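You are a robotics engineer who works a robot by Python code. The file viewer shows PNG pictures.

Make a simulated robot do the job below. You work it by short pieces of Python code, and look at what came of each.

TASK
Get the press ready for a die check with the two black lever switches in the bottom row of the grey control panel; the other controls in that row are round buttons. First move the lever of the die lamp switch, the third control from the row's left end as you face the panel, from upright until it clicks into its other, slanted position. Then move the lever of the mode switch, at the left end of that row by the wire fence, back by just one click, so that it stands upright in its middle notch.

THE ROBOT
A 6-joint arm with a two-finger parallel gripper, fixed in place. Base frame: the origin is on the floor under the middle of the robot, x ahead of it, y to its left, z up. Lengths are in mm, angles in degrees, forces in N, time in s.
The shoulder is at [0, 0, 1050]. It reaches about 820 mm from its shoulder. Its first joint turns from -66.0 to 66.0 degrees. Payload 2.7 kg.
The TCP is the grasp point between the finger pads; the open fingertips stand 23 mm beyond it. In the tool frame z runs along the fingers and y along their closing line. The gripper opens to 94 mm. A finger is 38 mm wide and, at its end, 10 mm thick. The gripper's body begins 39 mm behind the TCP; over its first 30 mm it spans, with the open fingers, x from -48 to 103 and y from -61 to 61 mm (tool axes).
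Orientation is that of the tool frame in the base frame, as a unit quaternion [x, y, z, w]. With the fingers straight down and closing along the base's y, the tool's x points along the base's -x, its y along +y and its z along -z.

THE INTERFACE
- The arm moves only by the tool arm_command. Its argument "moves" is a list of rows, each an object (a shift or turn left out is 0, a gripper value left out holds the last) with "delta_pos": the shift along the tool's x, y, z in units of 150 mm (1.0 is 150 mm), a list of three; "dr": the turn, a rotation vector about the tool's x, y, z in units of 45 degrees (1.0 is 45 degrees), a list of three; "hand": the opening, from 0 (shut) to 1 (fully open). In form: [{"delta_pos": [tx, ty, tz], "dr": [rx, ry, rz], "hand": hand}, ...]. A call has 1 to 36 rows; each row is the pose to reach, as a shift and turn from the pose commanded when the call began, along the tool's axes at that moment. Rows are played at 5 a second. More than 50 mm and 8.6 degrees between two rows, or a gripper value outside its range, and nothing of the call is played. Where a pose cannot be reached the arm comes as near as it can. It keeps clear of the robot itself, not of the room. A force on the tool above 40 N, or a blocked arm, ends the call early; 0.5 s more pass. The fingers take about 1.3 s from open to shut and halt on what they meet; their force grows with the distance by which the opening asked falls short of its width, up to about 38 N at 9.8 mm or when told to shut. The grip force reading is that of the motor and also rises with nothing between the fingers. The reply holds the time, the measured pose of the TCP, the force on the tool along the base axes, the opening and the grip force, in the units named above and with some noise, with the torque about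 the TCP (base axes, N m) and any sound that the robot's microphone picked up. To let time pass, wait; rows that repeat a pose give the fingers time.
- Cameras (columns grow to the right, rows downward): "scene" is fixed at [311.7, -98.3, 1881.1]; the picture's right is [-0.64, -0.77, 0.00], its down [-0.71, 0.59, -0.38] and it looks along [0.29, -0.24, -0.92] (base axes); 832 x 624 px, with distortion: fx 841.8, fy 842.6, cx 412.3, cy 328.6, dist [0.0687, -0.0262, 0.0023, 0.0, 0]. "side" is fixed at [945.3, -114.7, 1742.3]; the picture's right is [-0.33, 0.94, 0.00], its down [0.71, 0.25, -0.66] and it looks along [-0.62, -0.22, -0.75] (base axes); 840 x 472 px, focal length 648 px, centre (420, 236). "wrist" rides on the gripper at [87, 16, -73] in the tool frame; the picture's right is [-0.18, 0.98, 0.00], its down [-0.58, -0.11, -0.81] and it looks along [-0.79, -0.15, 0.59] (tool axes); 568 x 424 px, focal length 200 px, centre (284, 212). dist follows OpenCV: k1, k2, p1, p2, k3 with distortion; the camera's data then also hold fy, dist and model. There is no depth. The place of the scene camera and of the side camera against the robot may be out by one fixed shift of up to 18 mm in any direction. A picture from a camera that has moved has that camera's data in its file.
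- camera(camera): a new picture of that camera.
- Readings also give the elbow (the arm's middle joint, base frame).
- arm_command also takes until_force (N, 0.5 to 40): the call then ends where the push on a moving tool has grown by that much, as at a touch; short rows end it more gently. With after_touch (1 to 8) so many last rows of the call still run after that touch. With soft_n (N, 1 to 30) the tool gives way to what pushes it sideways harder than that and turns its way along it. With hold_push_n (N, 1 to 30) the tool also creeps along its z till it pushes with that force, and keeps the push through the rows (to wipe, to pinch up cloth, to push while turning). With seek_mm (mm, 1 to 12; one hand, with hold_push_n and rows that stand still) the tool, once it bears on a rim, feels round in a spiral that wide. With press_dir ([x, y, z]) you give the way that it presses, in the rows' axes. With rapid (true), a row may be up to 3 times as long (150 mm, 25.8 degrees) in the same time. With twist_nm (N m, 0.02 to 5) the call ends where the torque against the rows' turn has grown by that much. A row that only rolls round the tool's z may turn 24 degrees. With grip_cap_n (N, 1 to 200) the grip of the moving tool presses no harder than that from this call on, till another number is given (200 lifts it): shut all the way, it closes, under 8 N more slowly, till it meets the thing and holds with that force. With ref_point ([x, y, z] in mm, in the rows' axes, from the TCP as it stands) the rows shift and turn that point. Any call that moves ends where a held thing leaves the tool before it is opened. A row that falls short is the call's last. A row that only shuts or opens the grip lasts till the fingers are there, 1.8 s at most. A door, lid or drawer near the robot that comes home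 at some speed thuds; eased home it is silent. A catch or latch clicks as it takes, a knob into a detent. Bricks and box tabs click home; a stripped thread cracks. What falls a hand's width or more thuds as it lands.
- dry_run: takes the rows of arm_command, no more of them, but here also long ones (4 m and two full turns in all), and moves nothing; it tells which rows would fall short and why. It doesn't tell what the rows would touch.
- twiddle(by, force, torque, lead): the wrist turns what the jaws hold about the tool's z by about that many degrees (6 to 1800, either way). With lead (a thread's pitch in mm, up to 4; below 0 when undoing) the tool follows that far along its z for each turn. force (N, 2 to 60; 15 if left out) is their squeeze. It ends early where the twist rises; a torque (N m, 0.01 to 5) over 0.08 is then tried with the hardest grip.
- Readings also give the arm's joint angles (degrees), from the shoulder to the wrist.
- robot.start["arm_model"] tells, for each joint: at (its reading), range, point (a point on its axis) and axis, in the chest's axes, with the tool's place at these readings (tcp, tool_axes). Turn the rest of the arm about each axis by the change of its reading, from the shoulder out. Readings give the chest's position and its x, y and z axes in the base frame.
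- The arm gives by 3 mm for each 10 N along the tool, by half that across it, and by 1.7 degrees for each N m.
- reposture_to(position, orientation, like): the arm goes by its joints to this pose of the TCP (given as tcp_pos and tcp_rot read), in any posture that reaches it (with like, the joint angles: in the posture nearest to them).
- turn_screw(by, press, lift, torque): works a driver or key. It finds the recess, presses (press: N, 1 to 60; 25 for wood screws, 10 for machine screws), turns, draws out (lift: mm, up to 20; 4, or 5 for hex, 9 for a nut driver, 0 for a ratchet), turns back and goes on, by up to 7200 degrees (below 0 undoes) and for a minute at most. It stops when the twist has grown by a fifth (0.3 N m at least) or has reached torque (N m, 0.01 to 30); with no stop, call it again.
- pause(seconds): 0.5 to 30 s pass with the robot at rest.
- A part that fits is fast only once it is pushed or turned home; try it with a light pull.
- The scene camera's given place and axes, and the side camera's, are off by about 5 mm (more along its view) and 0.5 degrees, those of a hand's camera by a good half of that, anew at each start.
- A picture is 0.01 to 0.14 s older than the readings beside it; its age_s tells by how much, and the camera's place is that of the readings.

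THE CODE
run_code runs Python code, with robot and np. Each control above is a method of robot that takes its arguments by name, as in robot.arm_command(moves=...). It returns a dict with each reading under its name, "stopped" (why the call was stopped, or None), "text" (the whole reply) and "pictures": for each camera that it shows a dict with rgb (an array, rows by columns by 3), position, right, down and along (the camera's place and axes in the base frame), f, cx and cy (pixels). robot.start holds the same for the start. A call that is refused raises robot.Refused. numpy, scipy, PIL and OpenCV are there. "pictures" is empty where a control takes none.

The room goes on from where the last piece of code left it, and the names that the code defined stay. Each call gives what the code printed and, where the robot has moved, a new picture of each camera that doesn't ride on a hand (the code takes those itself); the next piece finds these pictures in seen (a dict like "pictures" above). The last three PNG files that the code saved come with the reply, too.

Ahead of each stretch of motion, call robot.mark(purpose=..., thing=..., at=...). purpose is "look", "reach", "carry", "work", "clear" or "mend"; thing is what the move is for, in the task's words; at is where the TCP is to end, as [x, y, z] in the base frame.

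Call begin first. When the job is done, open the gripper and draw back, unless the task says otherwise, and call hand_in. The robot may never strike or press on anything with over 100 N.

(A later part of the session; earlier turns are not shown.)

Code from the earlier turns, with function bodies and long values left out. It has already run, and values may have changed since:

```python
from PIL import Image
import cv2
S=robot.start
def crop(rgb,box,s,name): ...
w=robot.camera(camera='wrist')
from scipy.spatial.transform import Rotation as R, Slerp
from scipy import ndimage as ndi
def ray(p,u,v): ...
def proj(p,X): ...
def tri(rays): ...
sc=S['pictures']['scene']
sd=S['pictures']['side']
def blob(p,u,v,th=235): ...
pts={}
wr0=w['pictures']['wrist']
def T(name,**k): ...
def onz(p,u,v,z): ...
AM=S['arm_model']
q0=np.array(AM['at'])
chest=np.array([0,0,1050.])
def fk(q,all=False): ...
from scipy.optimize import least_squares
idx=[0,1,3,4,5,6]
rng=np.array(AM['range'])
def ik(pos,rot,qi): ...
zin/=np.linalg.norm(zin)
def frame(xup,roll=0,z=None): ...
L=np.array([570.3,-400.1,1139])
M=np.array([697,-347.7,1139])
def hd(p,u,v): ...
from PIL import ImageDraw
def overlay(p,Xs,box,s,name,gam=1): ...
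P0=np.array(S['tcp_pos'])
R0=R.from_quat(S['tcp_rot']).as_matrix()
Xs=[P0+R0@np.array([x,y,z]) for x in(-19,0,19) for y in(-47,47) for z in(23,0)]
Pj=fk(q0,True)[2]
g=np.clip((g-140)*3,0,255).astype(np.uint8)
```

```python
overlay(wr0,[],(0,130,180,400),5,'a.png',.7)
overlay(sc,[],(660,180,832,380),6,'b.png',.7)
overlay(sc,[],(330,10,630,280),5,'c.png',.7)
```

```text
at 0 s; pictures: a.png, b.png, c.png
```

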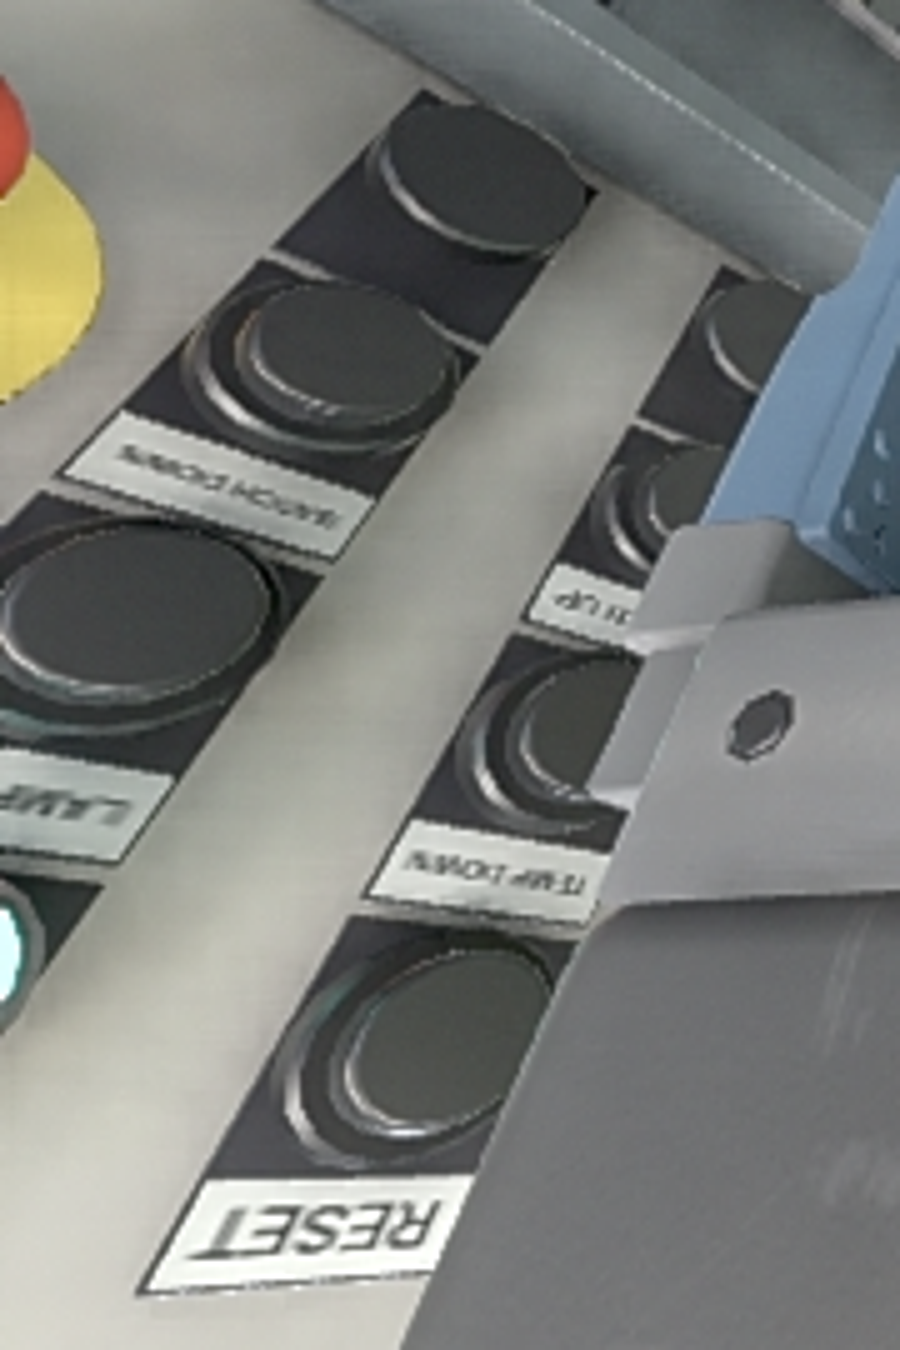

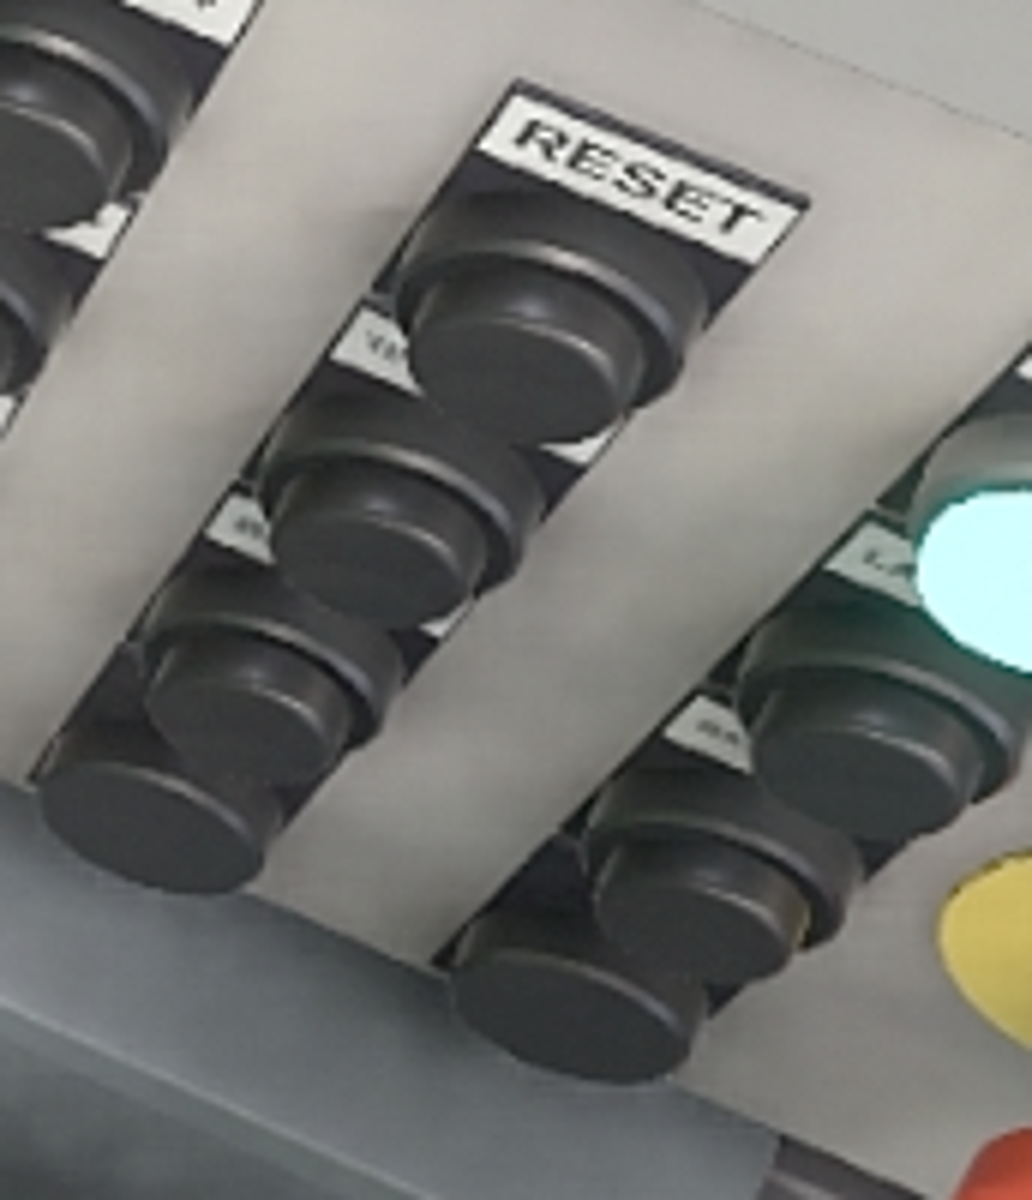

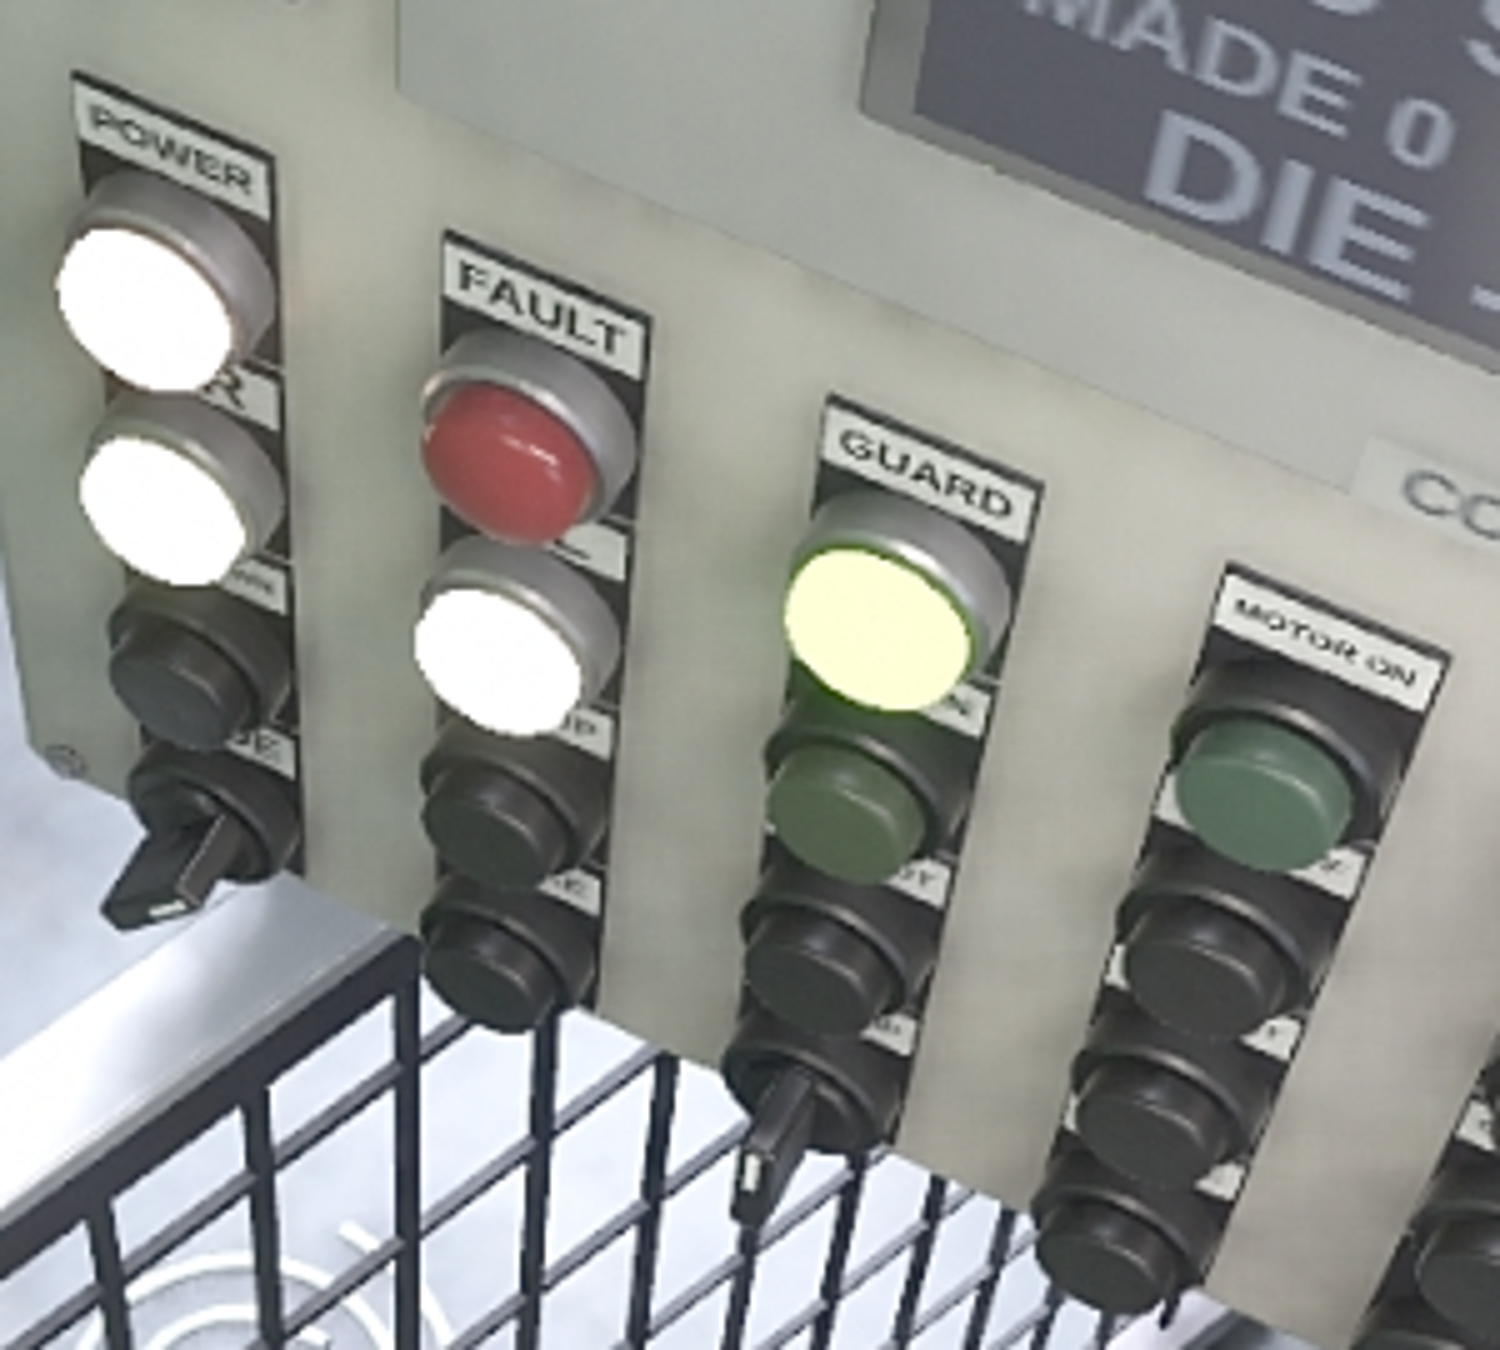

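```python
cams={'sc':sc,'sd':sd,'w0':wr0}
obs=[]  # (cam, kind,row,col,u,v,sigma)
def add(cam,box,s,items,sig=.6):
    for k,r,c,x,y in items: obs.append((cam,k,r,c,box[0]+x/s-.5,box[1]+y/s-.5,sig))
add('w0',(0,130),5,[('TR',1,6,147,1291),('BR',1,6,208,1179),('TR',2,6,370,896),('BR',2,6,413,819),('TR',3,6,532,618),('BR',3,6,559,564),('TR',3,7,62,472),('BR',3,7,123,411),('TL',3,7,333,560),('BL',3,7,376,501),('TL',2,7,119,862),('BL',2,7,173,778)])
add('w0',(0,130),5,[('btn',3,7,353,342),('btn',2,7,137,602),('btn',1,6,455,1037)],1.2)
add('sc',(660,180),6,[('TL',1,6,517,94),('TR',1,6,799,210),('BR',1,6,753,266),('BL',1,6,477,147),('TL',2,6,366,308),('BL',2,6,332,355),('BR',2,6,588,463),('TL',3,6,234,494),('BL',3,6,205,535),('BR',3,6,440,636),('TL',2,7,870,521),('BL',2,7,826,565),('TL',3,7,702,697),('BL',3,7,664,735)])
add('sc',(660,180),6,[('btn',1,6,510,382),('btn',2,6,362,572),('btn',3,6,233,733),('btn',2,7,852,786),('btn',3,7,690,934)],1)
add('sc',(330,10),5,[('TL',1,1,75,83),('TR',1,1,266,163),('BR',1,1,269,219),('BL',1,1,82,138),('TL',1,2,447,243),('TR',1,2,645,326),('BR',1,2,639,381),('BL',1,2,445,296),('TL',1,3,828,407),('TR',1,3,1036,492),('BR',1,3,1023,544),('BL',1,3,821,456),('TL',1,4,1229,574),('TR',1,4,1443,664),('BR',1,4,1422,711),('BL',1,4,1214,624),('BR',2,1,278,431),('BR',3,1,285,613),('BR',4,1,294,779),('BR',2,2,624,580),('BR',3,2,609,757),('BR',4,2,599,913),('BR',2,3,979,736),('BR',3,3,940,905),('BR',4,3,906,1053),('BR',2,4,1349,896),('BR',3,4,1284,1057),('BR',4,4,1228,1198)])
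add('sc',(330,10),5,[('btn',3,1,167,706),('btn',3,2,482,846),('btn',4,2,480,992),('btn',3,3,807,993),('btn',2,3,835,836),('btn',4,4,1100,1274),('btn',3,4,1145,1143)],1)
for (r,c),a,b in [((1,1),(357,70),(231,306)),((2,1),(363,112),(244,341)),((2,2),(429,142),(253,280)),((1,3),(505,136),(251,191))]:
    obs.append(('sc','lamp',r,c,*blob(sc,*a)[:2],1));obs.append(('sd','lamp',r,c,*blob(sd,*b)[:2],1))
obs.append(('sd','lamp',1,7,*blob(sd,277,37)[:2],1))
add('sc',(330,120),5,[('lmark',4,3,752,622),('mmark',4,1,168,359),('ltop',4,3,757,596),('lbot',4,3,745,675),('mtop',4,1,187,350),('mbot',4,1,110,371)],.8)
add('sd',(200,240),5,[('lmark',4,3,466,222),('mmark',4,1,420,742),('ltop',4,3,462,212),('lbot',4,3,480,290),('mtop',4,1,418,715),('mbot',4,1,424,853)],1)
fixed={'f1':P0+R0@np.array([-19,-47,23]),'f2':P0+R0@np.array([-19,47,23])}
add('sd',(380,0),7,[('f1',0,0,190,770),('f2',0,0,680,884)],1.5)
names=['ox','oy','oz','psi','pc','pr','w','a','b','db','dl','dv','hl','rm','am']
x0=np.r_[714,-388,1295,-67.6,68.5,54,18,33,21,24,22,42,14,9,45]
def model(x,k,r,c):
    if k in fixed: return fixed[k]
    m=dict(zip(names,x));ps=np.radians(m['psi']);zi=np.array([np.cos(ps),np.sin(ps),0]);up=np.array([0,0,1.]);rt=np.cross(zi,up)
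    C=x[:3]+rt*(c-1)*m['pc']-up*(r-1)*m['pr']
    if k in('TL','TR','BL','BR'): return C+up*(m['a'] if k[0]=='T' else m['b'])+rt*m['w']*(1 if k[1]=='R' else -1)
    if k=='btn':return C-zi*m['db']
    if k=='lamp':return C-zi*m['dl']
    if k=='tip':return C-zi*m['dv']
    an=np.radians(m['am']) if k[0]=='m' else 0
    return C-zi*m['dv']+(up*np.cos(an)+rt*np.sin(an))*{'mark':m['rm'],'top':m['hl'],'bot':-m['hl']}[k[1:]]
N=len(names)
def pert(p,x,kind):
    q=dict(p);A=np.stack([p['right'],p['down'],p['along']],1)
    j={'sc':0,'sd':1}.get(kind,2);e=x[N+3+6*j:N+9+6*j]
    q['position']=p['position']+A@e[:3]+(x[N:N+3] if j<2 else 0)
    A=A@R.from_rotvec(np.radians(e[3:])).as_matrix();q['right'],q['down'],q['along']=A.T
    return q
def res(x):
    cc={k:pert(p,x,k[:2]) for k,p in cams.items()}
    r=[(proj(cc[o[0]],model(x,*o[1:4]))[0]-o[4:6])/o[6] for o in obs]
    return np.r_[np.concatenate(r),x[N:]/np.r_[9,9,9,3,3,5,.35,.35,.35,3,3,5,.35,.35,.35,1.8,1.8,3,.25,.25,.25]]
def fit():
    global X,L,M,zin
    s=least_squares(res,np.r_[x0,np.zeros(21)],loss='soft_l1');X=s.x
    print(dict(zip(names,np.round(X,1).tolist())),X[N:],'rms',np.sqrt(np.mean(s.fun**2)))
    print('sd',np.sqrt(np.diag(np.linalg.inv(s.jac.T@s.jac)))[:N])
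    for o,r in zip(obs,s.fun[:2*len(obs)].reshape(-1,2)):
        if np.abs(r).max()>2.2:print(o,r)
    L=model(X,'tip',4,3);M=model(X,'tip',4,1);ps=np.radians(X[3]);zin=np.array([np.cos(ps),np.sin(ps),0]);print('L',L,'M',M,zin)
fit()
```

```text
{'ox': 709.7, 'oy': -379.2, 'oz': 1284.5, 'psi': -67.8, 'pc': 69.0, 'pr': 54.8, 'w': 17.9, 'a': 33.4, 'b': 20.3, 'db': 16.6, 'dl': 12.4, 'dv': 31.3, 'hl': 15.3, 'rm': 8.7, 'am': 40.5} [ 1.23  2.52 -9.27  0.82  1.28  2.97 -0.16  0.15  0.14 -0.01  0.59 -5.02
 -0.08 -0.15  0.    0.14 -0.19  5.45  0.03  0.01 -0.02] rms 0.4809542761809892
sd [3.95 2.16 2.01 0.24 0.63 0.56 0.18 0.66 0.61 0.54 0.6  0.65 0.65 1.
 2.38]
L [ 570.15 -402.24 1120.07] M [ 697.91 -350.21 1120.07] [ 0.38 -0.93  0.  ]
at 0 s; pictures: none, as the robot has not moved
```

```python
cmdP=P0.copy();cmdR=R0.copy()
def rows_for(poses,hands,P=None,Rm=None):
    P=cmdP if P is None else P;Rm=cmdR if Rm is None else Rm
    out=[]
    for (p,r),h in zip(poses,hands):
        row={'delta_pos':(Rm.T@(p-P)/150).tolist(),'dr':(np.degrees(R.from_matrix(Rm.T@r).as_rotvec())/45).tolist()}
        if h is not None: row['hand']=float(h)
        out.append(row)
    return out
def ease(n):
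    t=np.arange(1,n+1)/n;return .5*t+.5*(3*t*t-2*t**3)
def seg(p0,r0,p1,r1,n,ctrl=None):
    s=ease(n);sl=Slerp([0,1],R.from_matrix([r0,r1]))
    c=(p0+p1)/2 if ctrl is None else ctrl
    return [((1-t)**2*p0+2*t*(1-t)*c+t*t*p1,sl(min(t,1)).as_matrix()) for t in s]
hand_pts=np.array([[x,y,23] for x in(-19,19) for y in(-58,58)]+[[x,y,z] for x in(-48,103) for y in(-61,61) for z in(-39,-100)])
def check(poses,q):
    for p,r in poses:
        q,e=ik(p,r,q);Pj=fk(q,True)[2];H=p+hand_pts@r.T
        a=(Pj[4]-Pj[3]);yy=-425*np.tan(np.radians(q[0]))
        print(np.round(q[idx]),'e%.1f'%e,'wrist',np.round(Pj[5]),'clr %.0f'%(-(H-L)@zin).min(),'zmin %.0f'%H[:,2].min(),'y@425 %.0f'%yy)
    return q
L0=L+[0,0,1]
pre=L0-62*zin;Rg=frame(1)
path=seg(cmdP,cmdR,pre,Rg,22,ctrl=np.array([470,-285,1150.]))
print(np.degrees(R.from_matrix(cmdR.T@Rg).magnitude()))
check(path,q0)
hands=1+(0.36-1)*ease(22)
rows=rows_for(path,hands)
print(robot.dry_run(moves=rows)['text'])
```

```text
133.51813568614398
[ 37.  15.  73.  -3.  92. -40.] e0.0 wrist [ 309. -298. 1397.] clr 118 zmin 1200 y@425 -325
[ 35.  15.  73.  -6.  91. -40.] e0.0 wrist [ 325. -288. 1392.] clr 118 zmin 1192 y@425 -300
[ 33.  16.  74. -10.  89. -41.] e0.0 wrist [ 342. -277. 1385.] clr 118 zmin 1183 y@425 -274
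[ 30.  18.  74. -14.  88. -41.] e0.0 wrist [ 360. -265. 1376.] clr 117 zmin 1173 y@425 -248
[ 28.  19.  75. -18.  86. -42.] e0.0 wrist [ 379. -252. 1366.] clr 112 zmin 1163 y@425 -224
[ 25.  20.  76. -23.  84. -43.] e0.0 wrist [ 398. -238. 1354.] clr 107 zmin 1153 y@425 -202
[ 23.  22.  76. -29.  82. -43.] e0.0 wrist [ 416. -224. 1340.] clr 101 zmin 1143 y@425 -182
[ 21.  24.  77. -34.  80. -44.] e0.0 wrist [ 432. -210. 1325.] clr 95 zmin 1134 y@425 -165
[ 19.  25.  78. -40.  78. -44.] e0.0 wrist [ 447. -197. 1309.] clr 88 zmin 1125 y@425 -150
[ 18.  27.  80. -46.  75. -45.] e0.0 wrist [ 460. -186. 1291.] clr 82 zmin 1118 y@425 -139
[ 17.  29.  81. -53.  73. -45.] e0.0 wrist [ 471. -176. 1273.] clr 76 zmin 1111 y@425 -131
[ 16.  30.  83. -60.  71. -45.] e0.0 wrist [ 480. -167. 1254.] clr 70 zmin 1106 y@425 -126
[ 16.  32.  84. -67.  69. -45.] e0.0 wrist [ 486. -161. 1236.] clr 65 zmin 1102 y@425 -124
[ 16.  33.  86. -74.  66. -44.] e0.0 wrist [ 490. -158. 1218.] clr 61 zmin 1099 y@425 -124
[ 17.  34.  87. -81.  65. -44.] e0.0 wrist [ 492. -156. 1200.] clr 57 zmin 1092 y@425 -128
[ 18.  35.  88. -88.  63. -43.] e0.0 wrist [ 493. -157. 1184.] clr 53 zmin 1086 y@425 -134
[ 18.  36.  89. -95.  61. -42.] e0.0 wrist [ 492. -159. 1169.] clr 50 zmin 1081 y@425 -142
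[  20.   37.   90. -102.   60.  -41.] e0.0 wrist [ 491. -164. 1156.] clr 47 zmin 1078 y@425 -151
[  21.   38.   90. -109.   59.  -41.] e0.0 wrist [ 489. -169. 1145.] clr 45 zmin 1076 y@425 -161
[  22.   39.   90. -115.   58.  -40.] e0.0 wrist [ 486. -174. 1135.] clr 43 zmin 1074 y@425 -172
[  23.   40.   90. -120.   57.  -40.] e0.0 wrist [ 484. -180. 1127.] clr 41 zmin 1073 y@425 -181
[  24.   40.   90. -124.   57.  -39.] e0.0 wrist [ 482. -185. 1121.] clr 39 zmin 1073 y@425 -190
every row is in reach
at 0 s; pictures: scene, side
```

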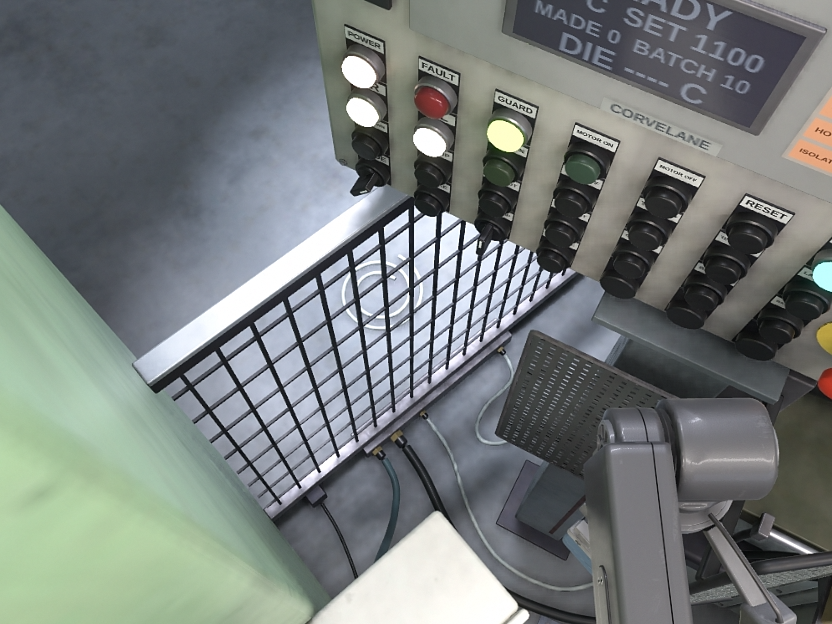

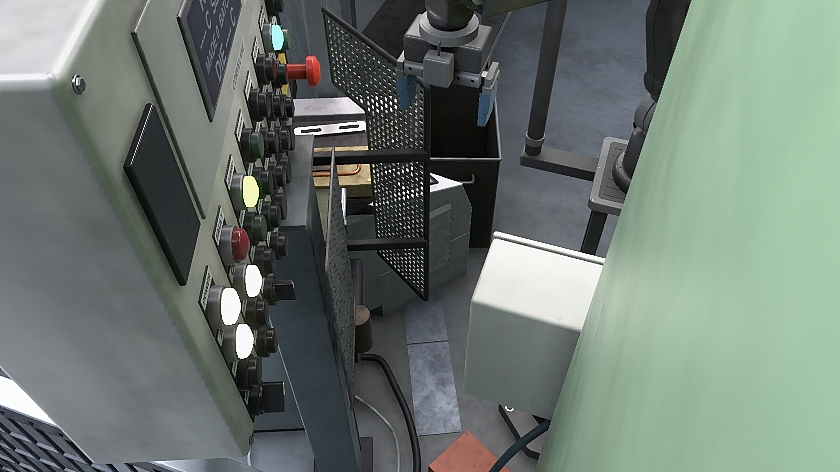

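```python
path=seg(cmdP,cmdR,pre,Rg,22,ctrl=np.array([465,-318,1155.]))
check(path[1::3],q0)
last=None
def go(poses,hands,**k):
    global cmdP,cmdR,last
    last=robot.arm_command(moves=rows_for(poses,hands),**k)
    print(last['text'])
    if last['stopped']:
        cmdP=np.array(last['tcp_pos']);cmdR=R.from_quat(last['tcp_rot']).as_matrix()
    else: cmdP,cmdR=poses[-1]
    return last
robot.mark(purpose='reach',thing='lever of the die lamp switch',at=pre.tolist())
go(path,hands)
w1=robot.camera(camera='wrist')['pictures']['wrist']
overlay(w1,[L,M,model(X,'ltop',4,3),model(X,'lbot',4,3)],(0,0,568,424),3,'a.png',.7)
print(cmdP,R.from_matrix(cmdR).as_quat())
```

```text
[ 36.  16.  73.  -6.  91. -41.] e0.0 wrist [ 324. -292. 1392.] clr 115 zmin 1192 y@425 -304
[ 29.  20.  73. -18.  86. -43.] e0.0 wrist [ 378. -262. 1367.] clr 103 zmin 1165 y@425 -235
[ 23.  25.  75. -34.  80. -46.] e0.0 wrist [ 430. -225. 1328.] clr 83 zmin 1136 y@425 -179
[ 19.  29.  80. -53.  72. -47.] e0.0 wrist [ 469. -192. 1276.] clr 61 zmin 1114 y@425 -146
[ 18.  33.  85. -74.  65. -45.] e0.0 wrist [ 488. -172. 1220.] clr 48 zmin 1101 y@425 -138
[ 20.  36.  88. -96.  60. -43.] e0.0 wrist [ 491. -169. 1171.] clr 42 zmin 1083 y@425 -151
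[  22.   39.   90. -115.   58.  -40.] e0.0 wrist [ 486. -178. 1136.] clr 39 zmin 1075 y@425 -175
time_s: 5.0
tcp_pos: [545.1, -343.8, 1121.1]
tcp_rot: [0.587, -0.394, 0.586, 0.395]
wrist_force: [-0.8, -0.2, 0.8]
moment: [-0.01, -0.03, 0.05]
grip_width: 33.7
finger_force: 0.2
joint angles: [24.1, 39.9, 0.0, 90.8, -124.1, 56.9, -39.1]
elbow: [207.0, -93.4, 1277.5]
joints allow a turn about the tool's z of: [210.0, -130.0]
chest position: [-0.6, -0.4, 1050.7]
chest axes: [[1.0, 0.0, 0.0], [0.0, 1.0, 0.0], [0.0, 0.0, 1.0]]
[ 546.77 -344.82 1121.07] [ 0.59 -0.39  0.59  0.39]
at 5 s; pictures: scene, side, a.png
```

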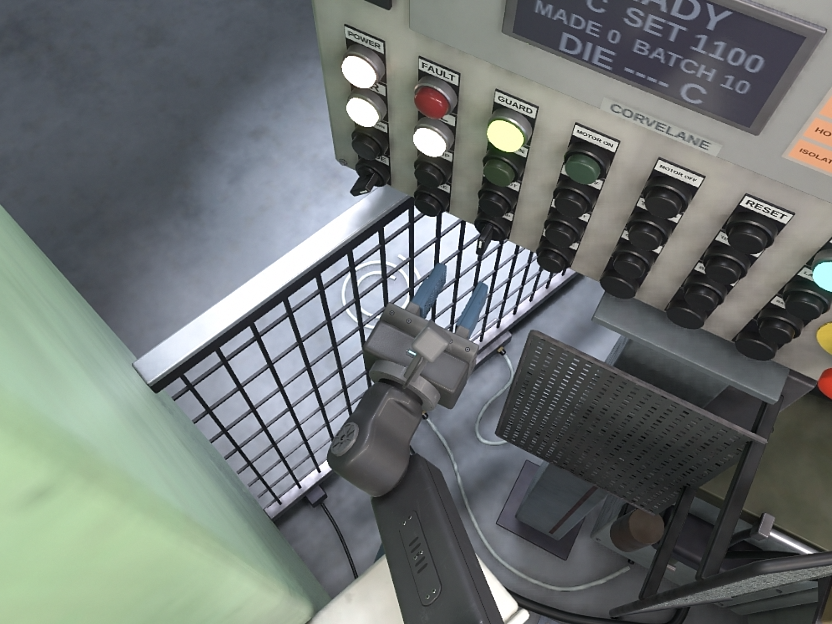

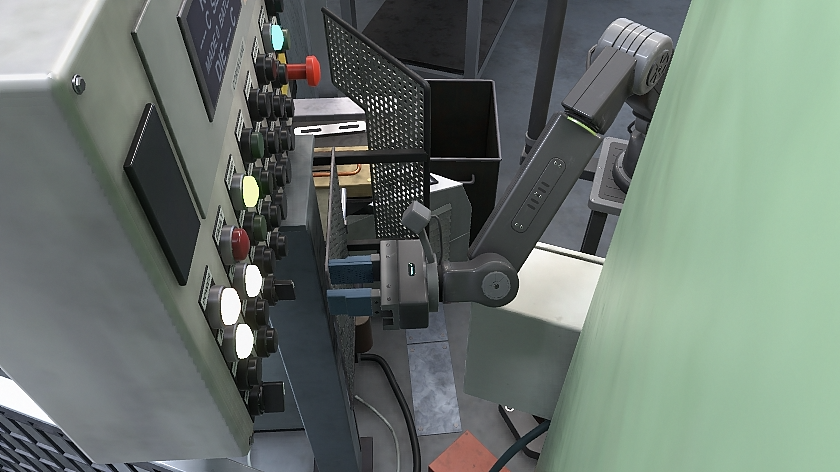

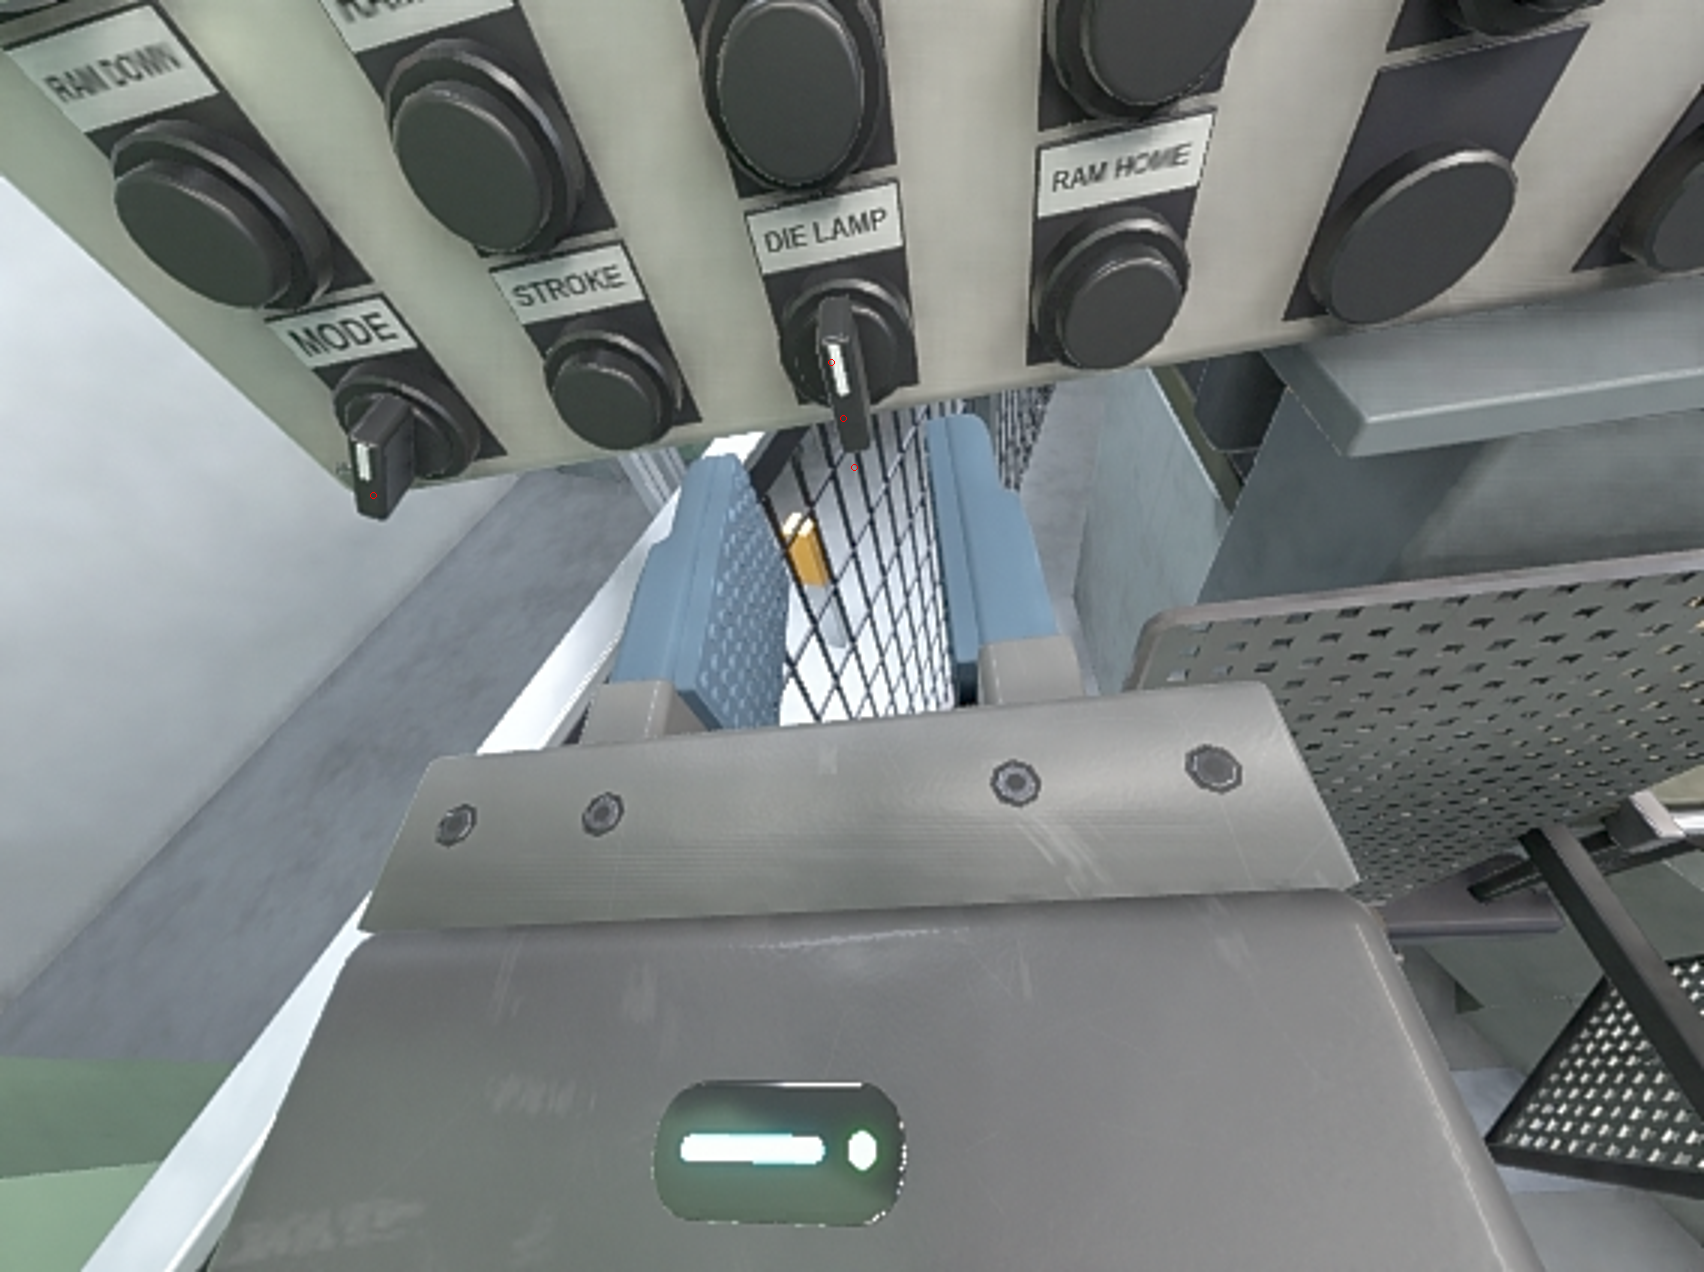

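```python
sc1,sd1=seen['scene'],seen['side']
P1=np.array(last['tcp_pos']);R1=R.from_quat(last['tcp_rot']).as_matrix()
print(R1.T@(w1['position']-P1), R0.T@(wr0['position']-P0))
F=[P1+R1@np.array([x,y,23]) for x in(-19,19) for y in(-16.9,16.9)]
overlay(w1,F,(70,40,420,200),5,'a.png',.7)
overlay(sc1,F,(400,200,520,340),8,'b.png',.7)
overlay(sd1,F,(255,240,395,330),9,'c.png',.6)
```

```text
[ 87.54  17.45 -72.17] [ 88.6  16.7 -74.5]
at 5 s; pictures: a.png, b.png, c.png
```

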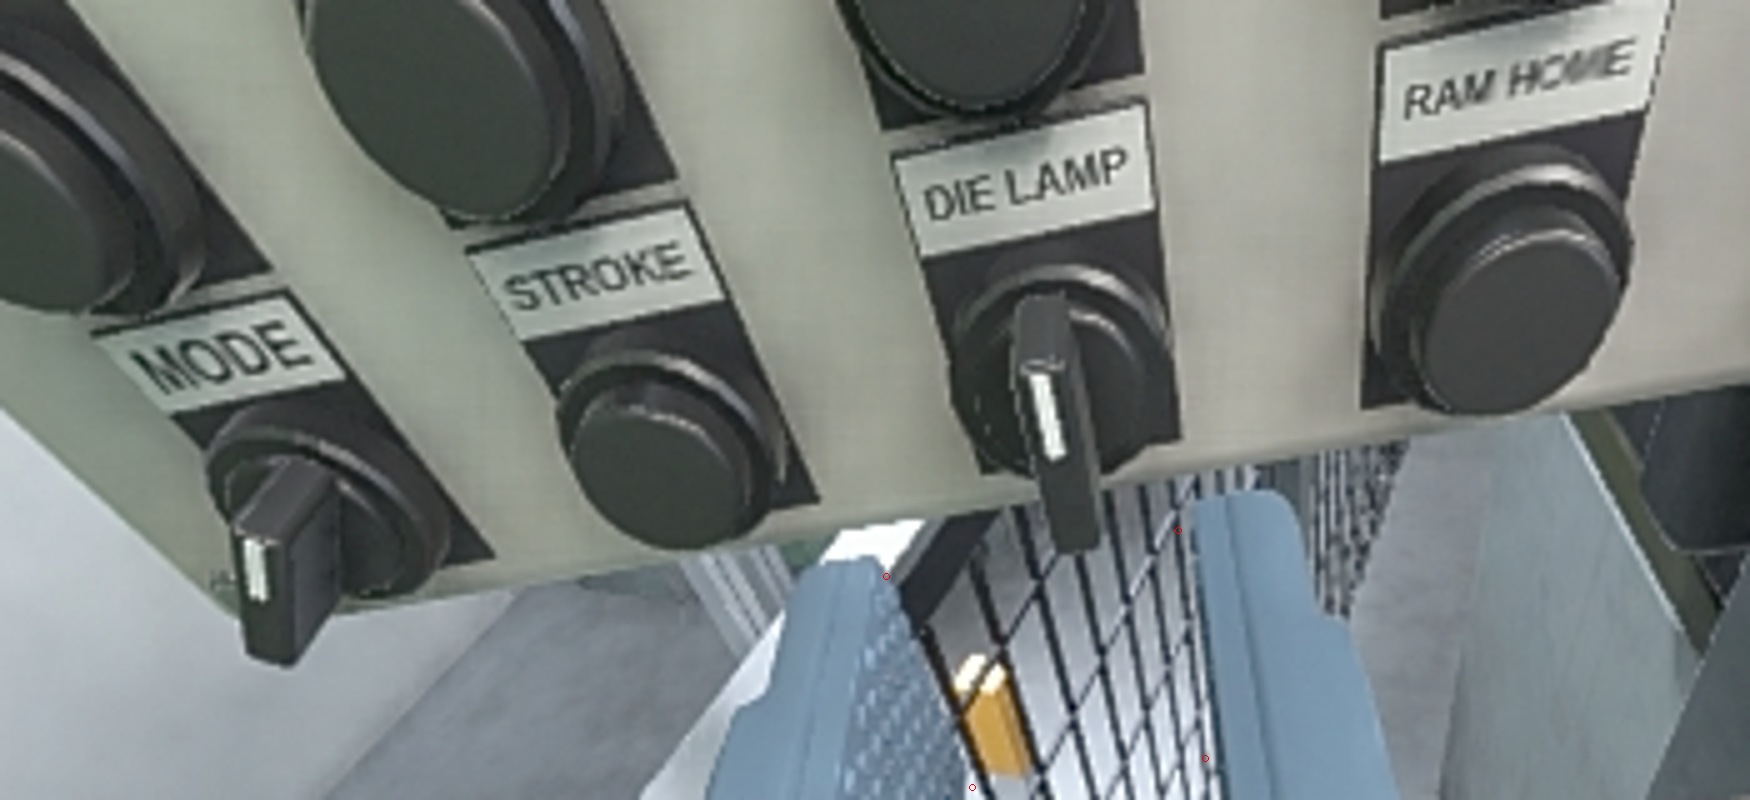

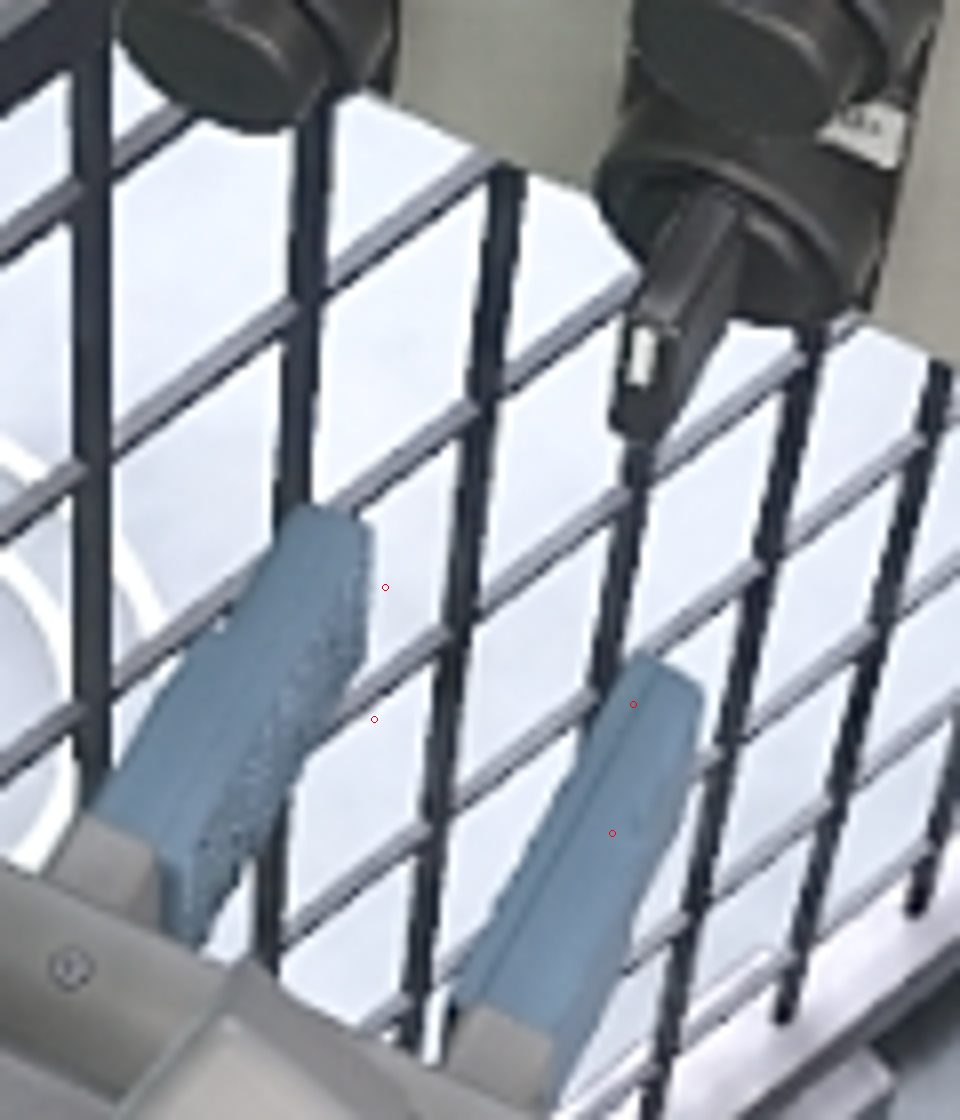

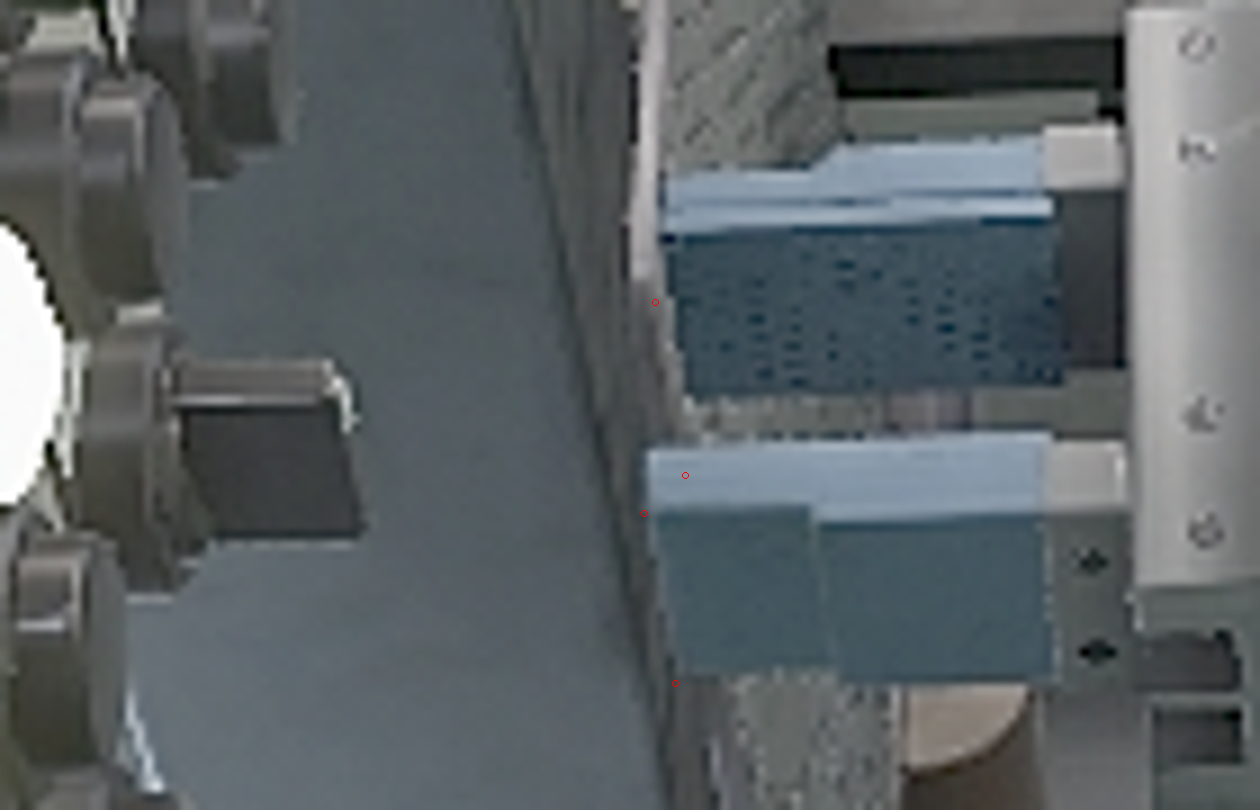

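```python
cams['w1']=w1
add('w1',(70,40),5,[('TL',4,1,101,339),('TR',4,1,284,295),('BR',4,1,345,379),('BL',4,1,170,416),('TL',4,2,472,254),('TR',4,2,685,207),('BR',4,2,724,299),('BL',4,2,522,341),('TL',4,3,897,160),('TR',4,3,1143,106),('BR',4,3,1155,208),('BL',4,3,923,256),('TL',4,4,1385,51),('BR',4,4,1647,109),('BL',4,4,1379,163),('lmark',4,3,1047,417),('mmark',4,1,257,569),('ltop',4,3,1040,366),('lbot',4,3,1075,551),('mtop',4,1,256,533),('mbot',4,1,270,663)],.6)
add('w1',(70,40),5,[('btn',4,2,657,476),('btn',4,4,1519,322)],1)
add('w1',(0,0),3,[('TR',3,1,155,8),('BR',3,1,217,92),('BL',3,1,85,133),('BL',3,2,355,54),('BR',3,2,514,7)],.8)
Pm=(cmdP+P1+(w1['position']-R1@np.array([87,16,-73.])))/3
for nm,x,y in [('gLt',18,-17.2),('gLb',-18,-17.2),('gRt',18,17.2),('gRb',-18,17.2)]: fixed[nm]=Pm+cmdR@np.array([x,y,23])
add('sc',(400,200),8,[('gLt',0,0,372,527),('gLb',0,0,363,660),('gRt',0,0,634,648)],.5)
add('sd',(255,240),9,[('gLt',0,0,648,450),('gRt',0,0,662,236),('gRb',0,0,688,400)],.5)
add('w1',(70,40),5,[('gLt',0,0,878,558),('gRt',0,0,1194,502)],1.2)
fit()
print(Pm,cmdP,'lever in tool',cmdR.T@(L-Pm))
a=tri([ray(sc,400+372/8-.5,200+527/8-.5),ray(sd,255+648/9-.5,240+450/9-.5)])[0]
b=tri([ray(sc,400+634/8-.5,200+648/8-.5),ray(sd,255+662/9-.5,240+236/9-.5)])[0]
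c=tri([ray(sc,400+648/8-.5,200+323/8-.5),ray(sd,255+338/9-.5,240+380/9-.5)])[0]
print('direct lever top vs finger tops',cmdR.T@(c-(a+b)/2),cmdR.T@(b-a))
```

```text
{'ox': 710.1, 'oy': -382.5, 'oz': 1285.7, 'psi': -68.1, 'pc': 69.0, 'pr': 55.0, 'w': 17.9, 'a': 32.8, 'b': 19.7, 'db': 16.8, 'dl': 13.0, 'dv': 31.5, 'hl': 15.4, 'rm': 8.1, 'am': 39.9} [ 2.48  0.29 -6.15  0.15  1.49  4.81 -0.24  0.22  0.43 -0.65 -0.14 -5.55
 -0.25  0.01  0.24 -0.14  1.54  4.73  0.16 -0.07  0.33] rms 0.564174153881359
sd [0.6  0.58 0.84 0.15 0.2  0.19 0.08 0.29 0.29 0.38 0.48 0.36 0.28 0.44
 1.02]
L [ 570.31 -404.6  1120.63] M [ 698.38 -353.23 1120.63] [ 0.37 -0.93  0.  ]
[ 545.31 -344.58 1121.27] [ 546.77 -344.82 1121.07] lever in tool [-0.64 -0.51 65.02]
direct lever top vs finger tops [-3.16 -1.13 40.96] [-0.51 34.7   0.11]
at 5 s; pictures: none, as the robot has not moved
```

```python
Rg=frame(1)
gL=cmdP+cmdR@np.array([-0.5,0.0,55.3])
print(gL,Rg.T@(L-gL))
robot.mark(purpose='reach',thing='lever of the die lamp switch',at=gL.tolist())
path=seg(cmdP,cmdR,gL,Rg,7)
hs=list(np.linspace(.34,.2,7))
go(path+[path[-1]],hs+[0],grip_cap_n=20)
w2=robot.camera(camera='wrist')['pictures']['wrist']
overlay(w2,[],(120,60,450,280),4,'a.png',.7)
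overlay(robot.camera(camera='side')['pictures']['side'],[],(240,240,380,330),8,'b.png',.6)
```

```text
[ 567.63 -396.04 1120.57] [0.06 0.7  8.95]
time_s: 8.3
tcp_pos: [567.2, -395.2, 1121.0]
tcp_rot: [0.586, -0.396, 0.586, 0.395]
wrist_force: [2.8, 0.7, -0.2]
moment: [0.0, -0.02, -0.01]
grip_width: 8.1
finger_force: 18.9
joint angles: [27.9, 46.9, 0.0, 78.1, -124.3, 51.2, -42.6]
elbow: [222.4, -119.6, 1250.7]
joints allow a turn about the tool's z of: [210.0, -130.0]
chest position: [-0.6, -0.4, 1050.7]
chest axes: [[1.0, 0.0, -0.0001], [0.0, 1.0, 0.0], [0.0001, 0.0, 1.0]]
at 8 s; pictures: scene, side, a.png, b.png
```

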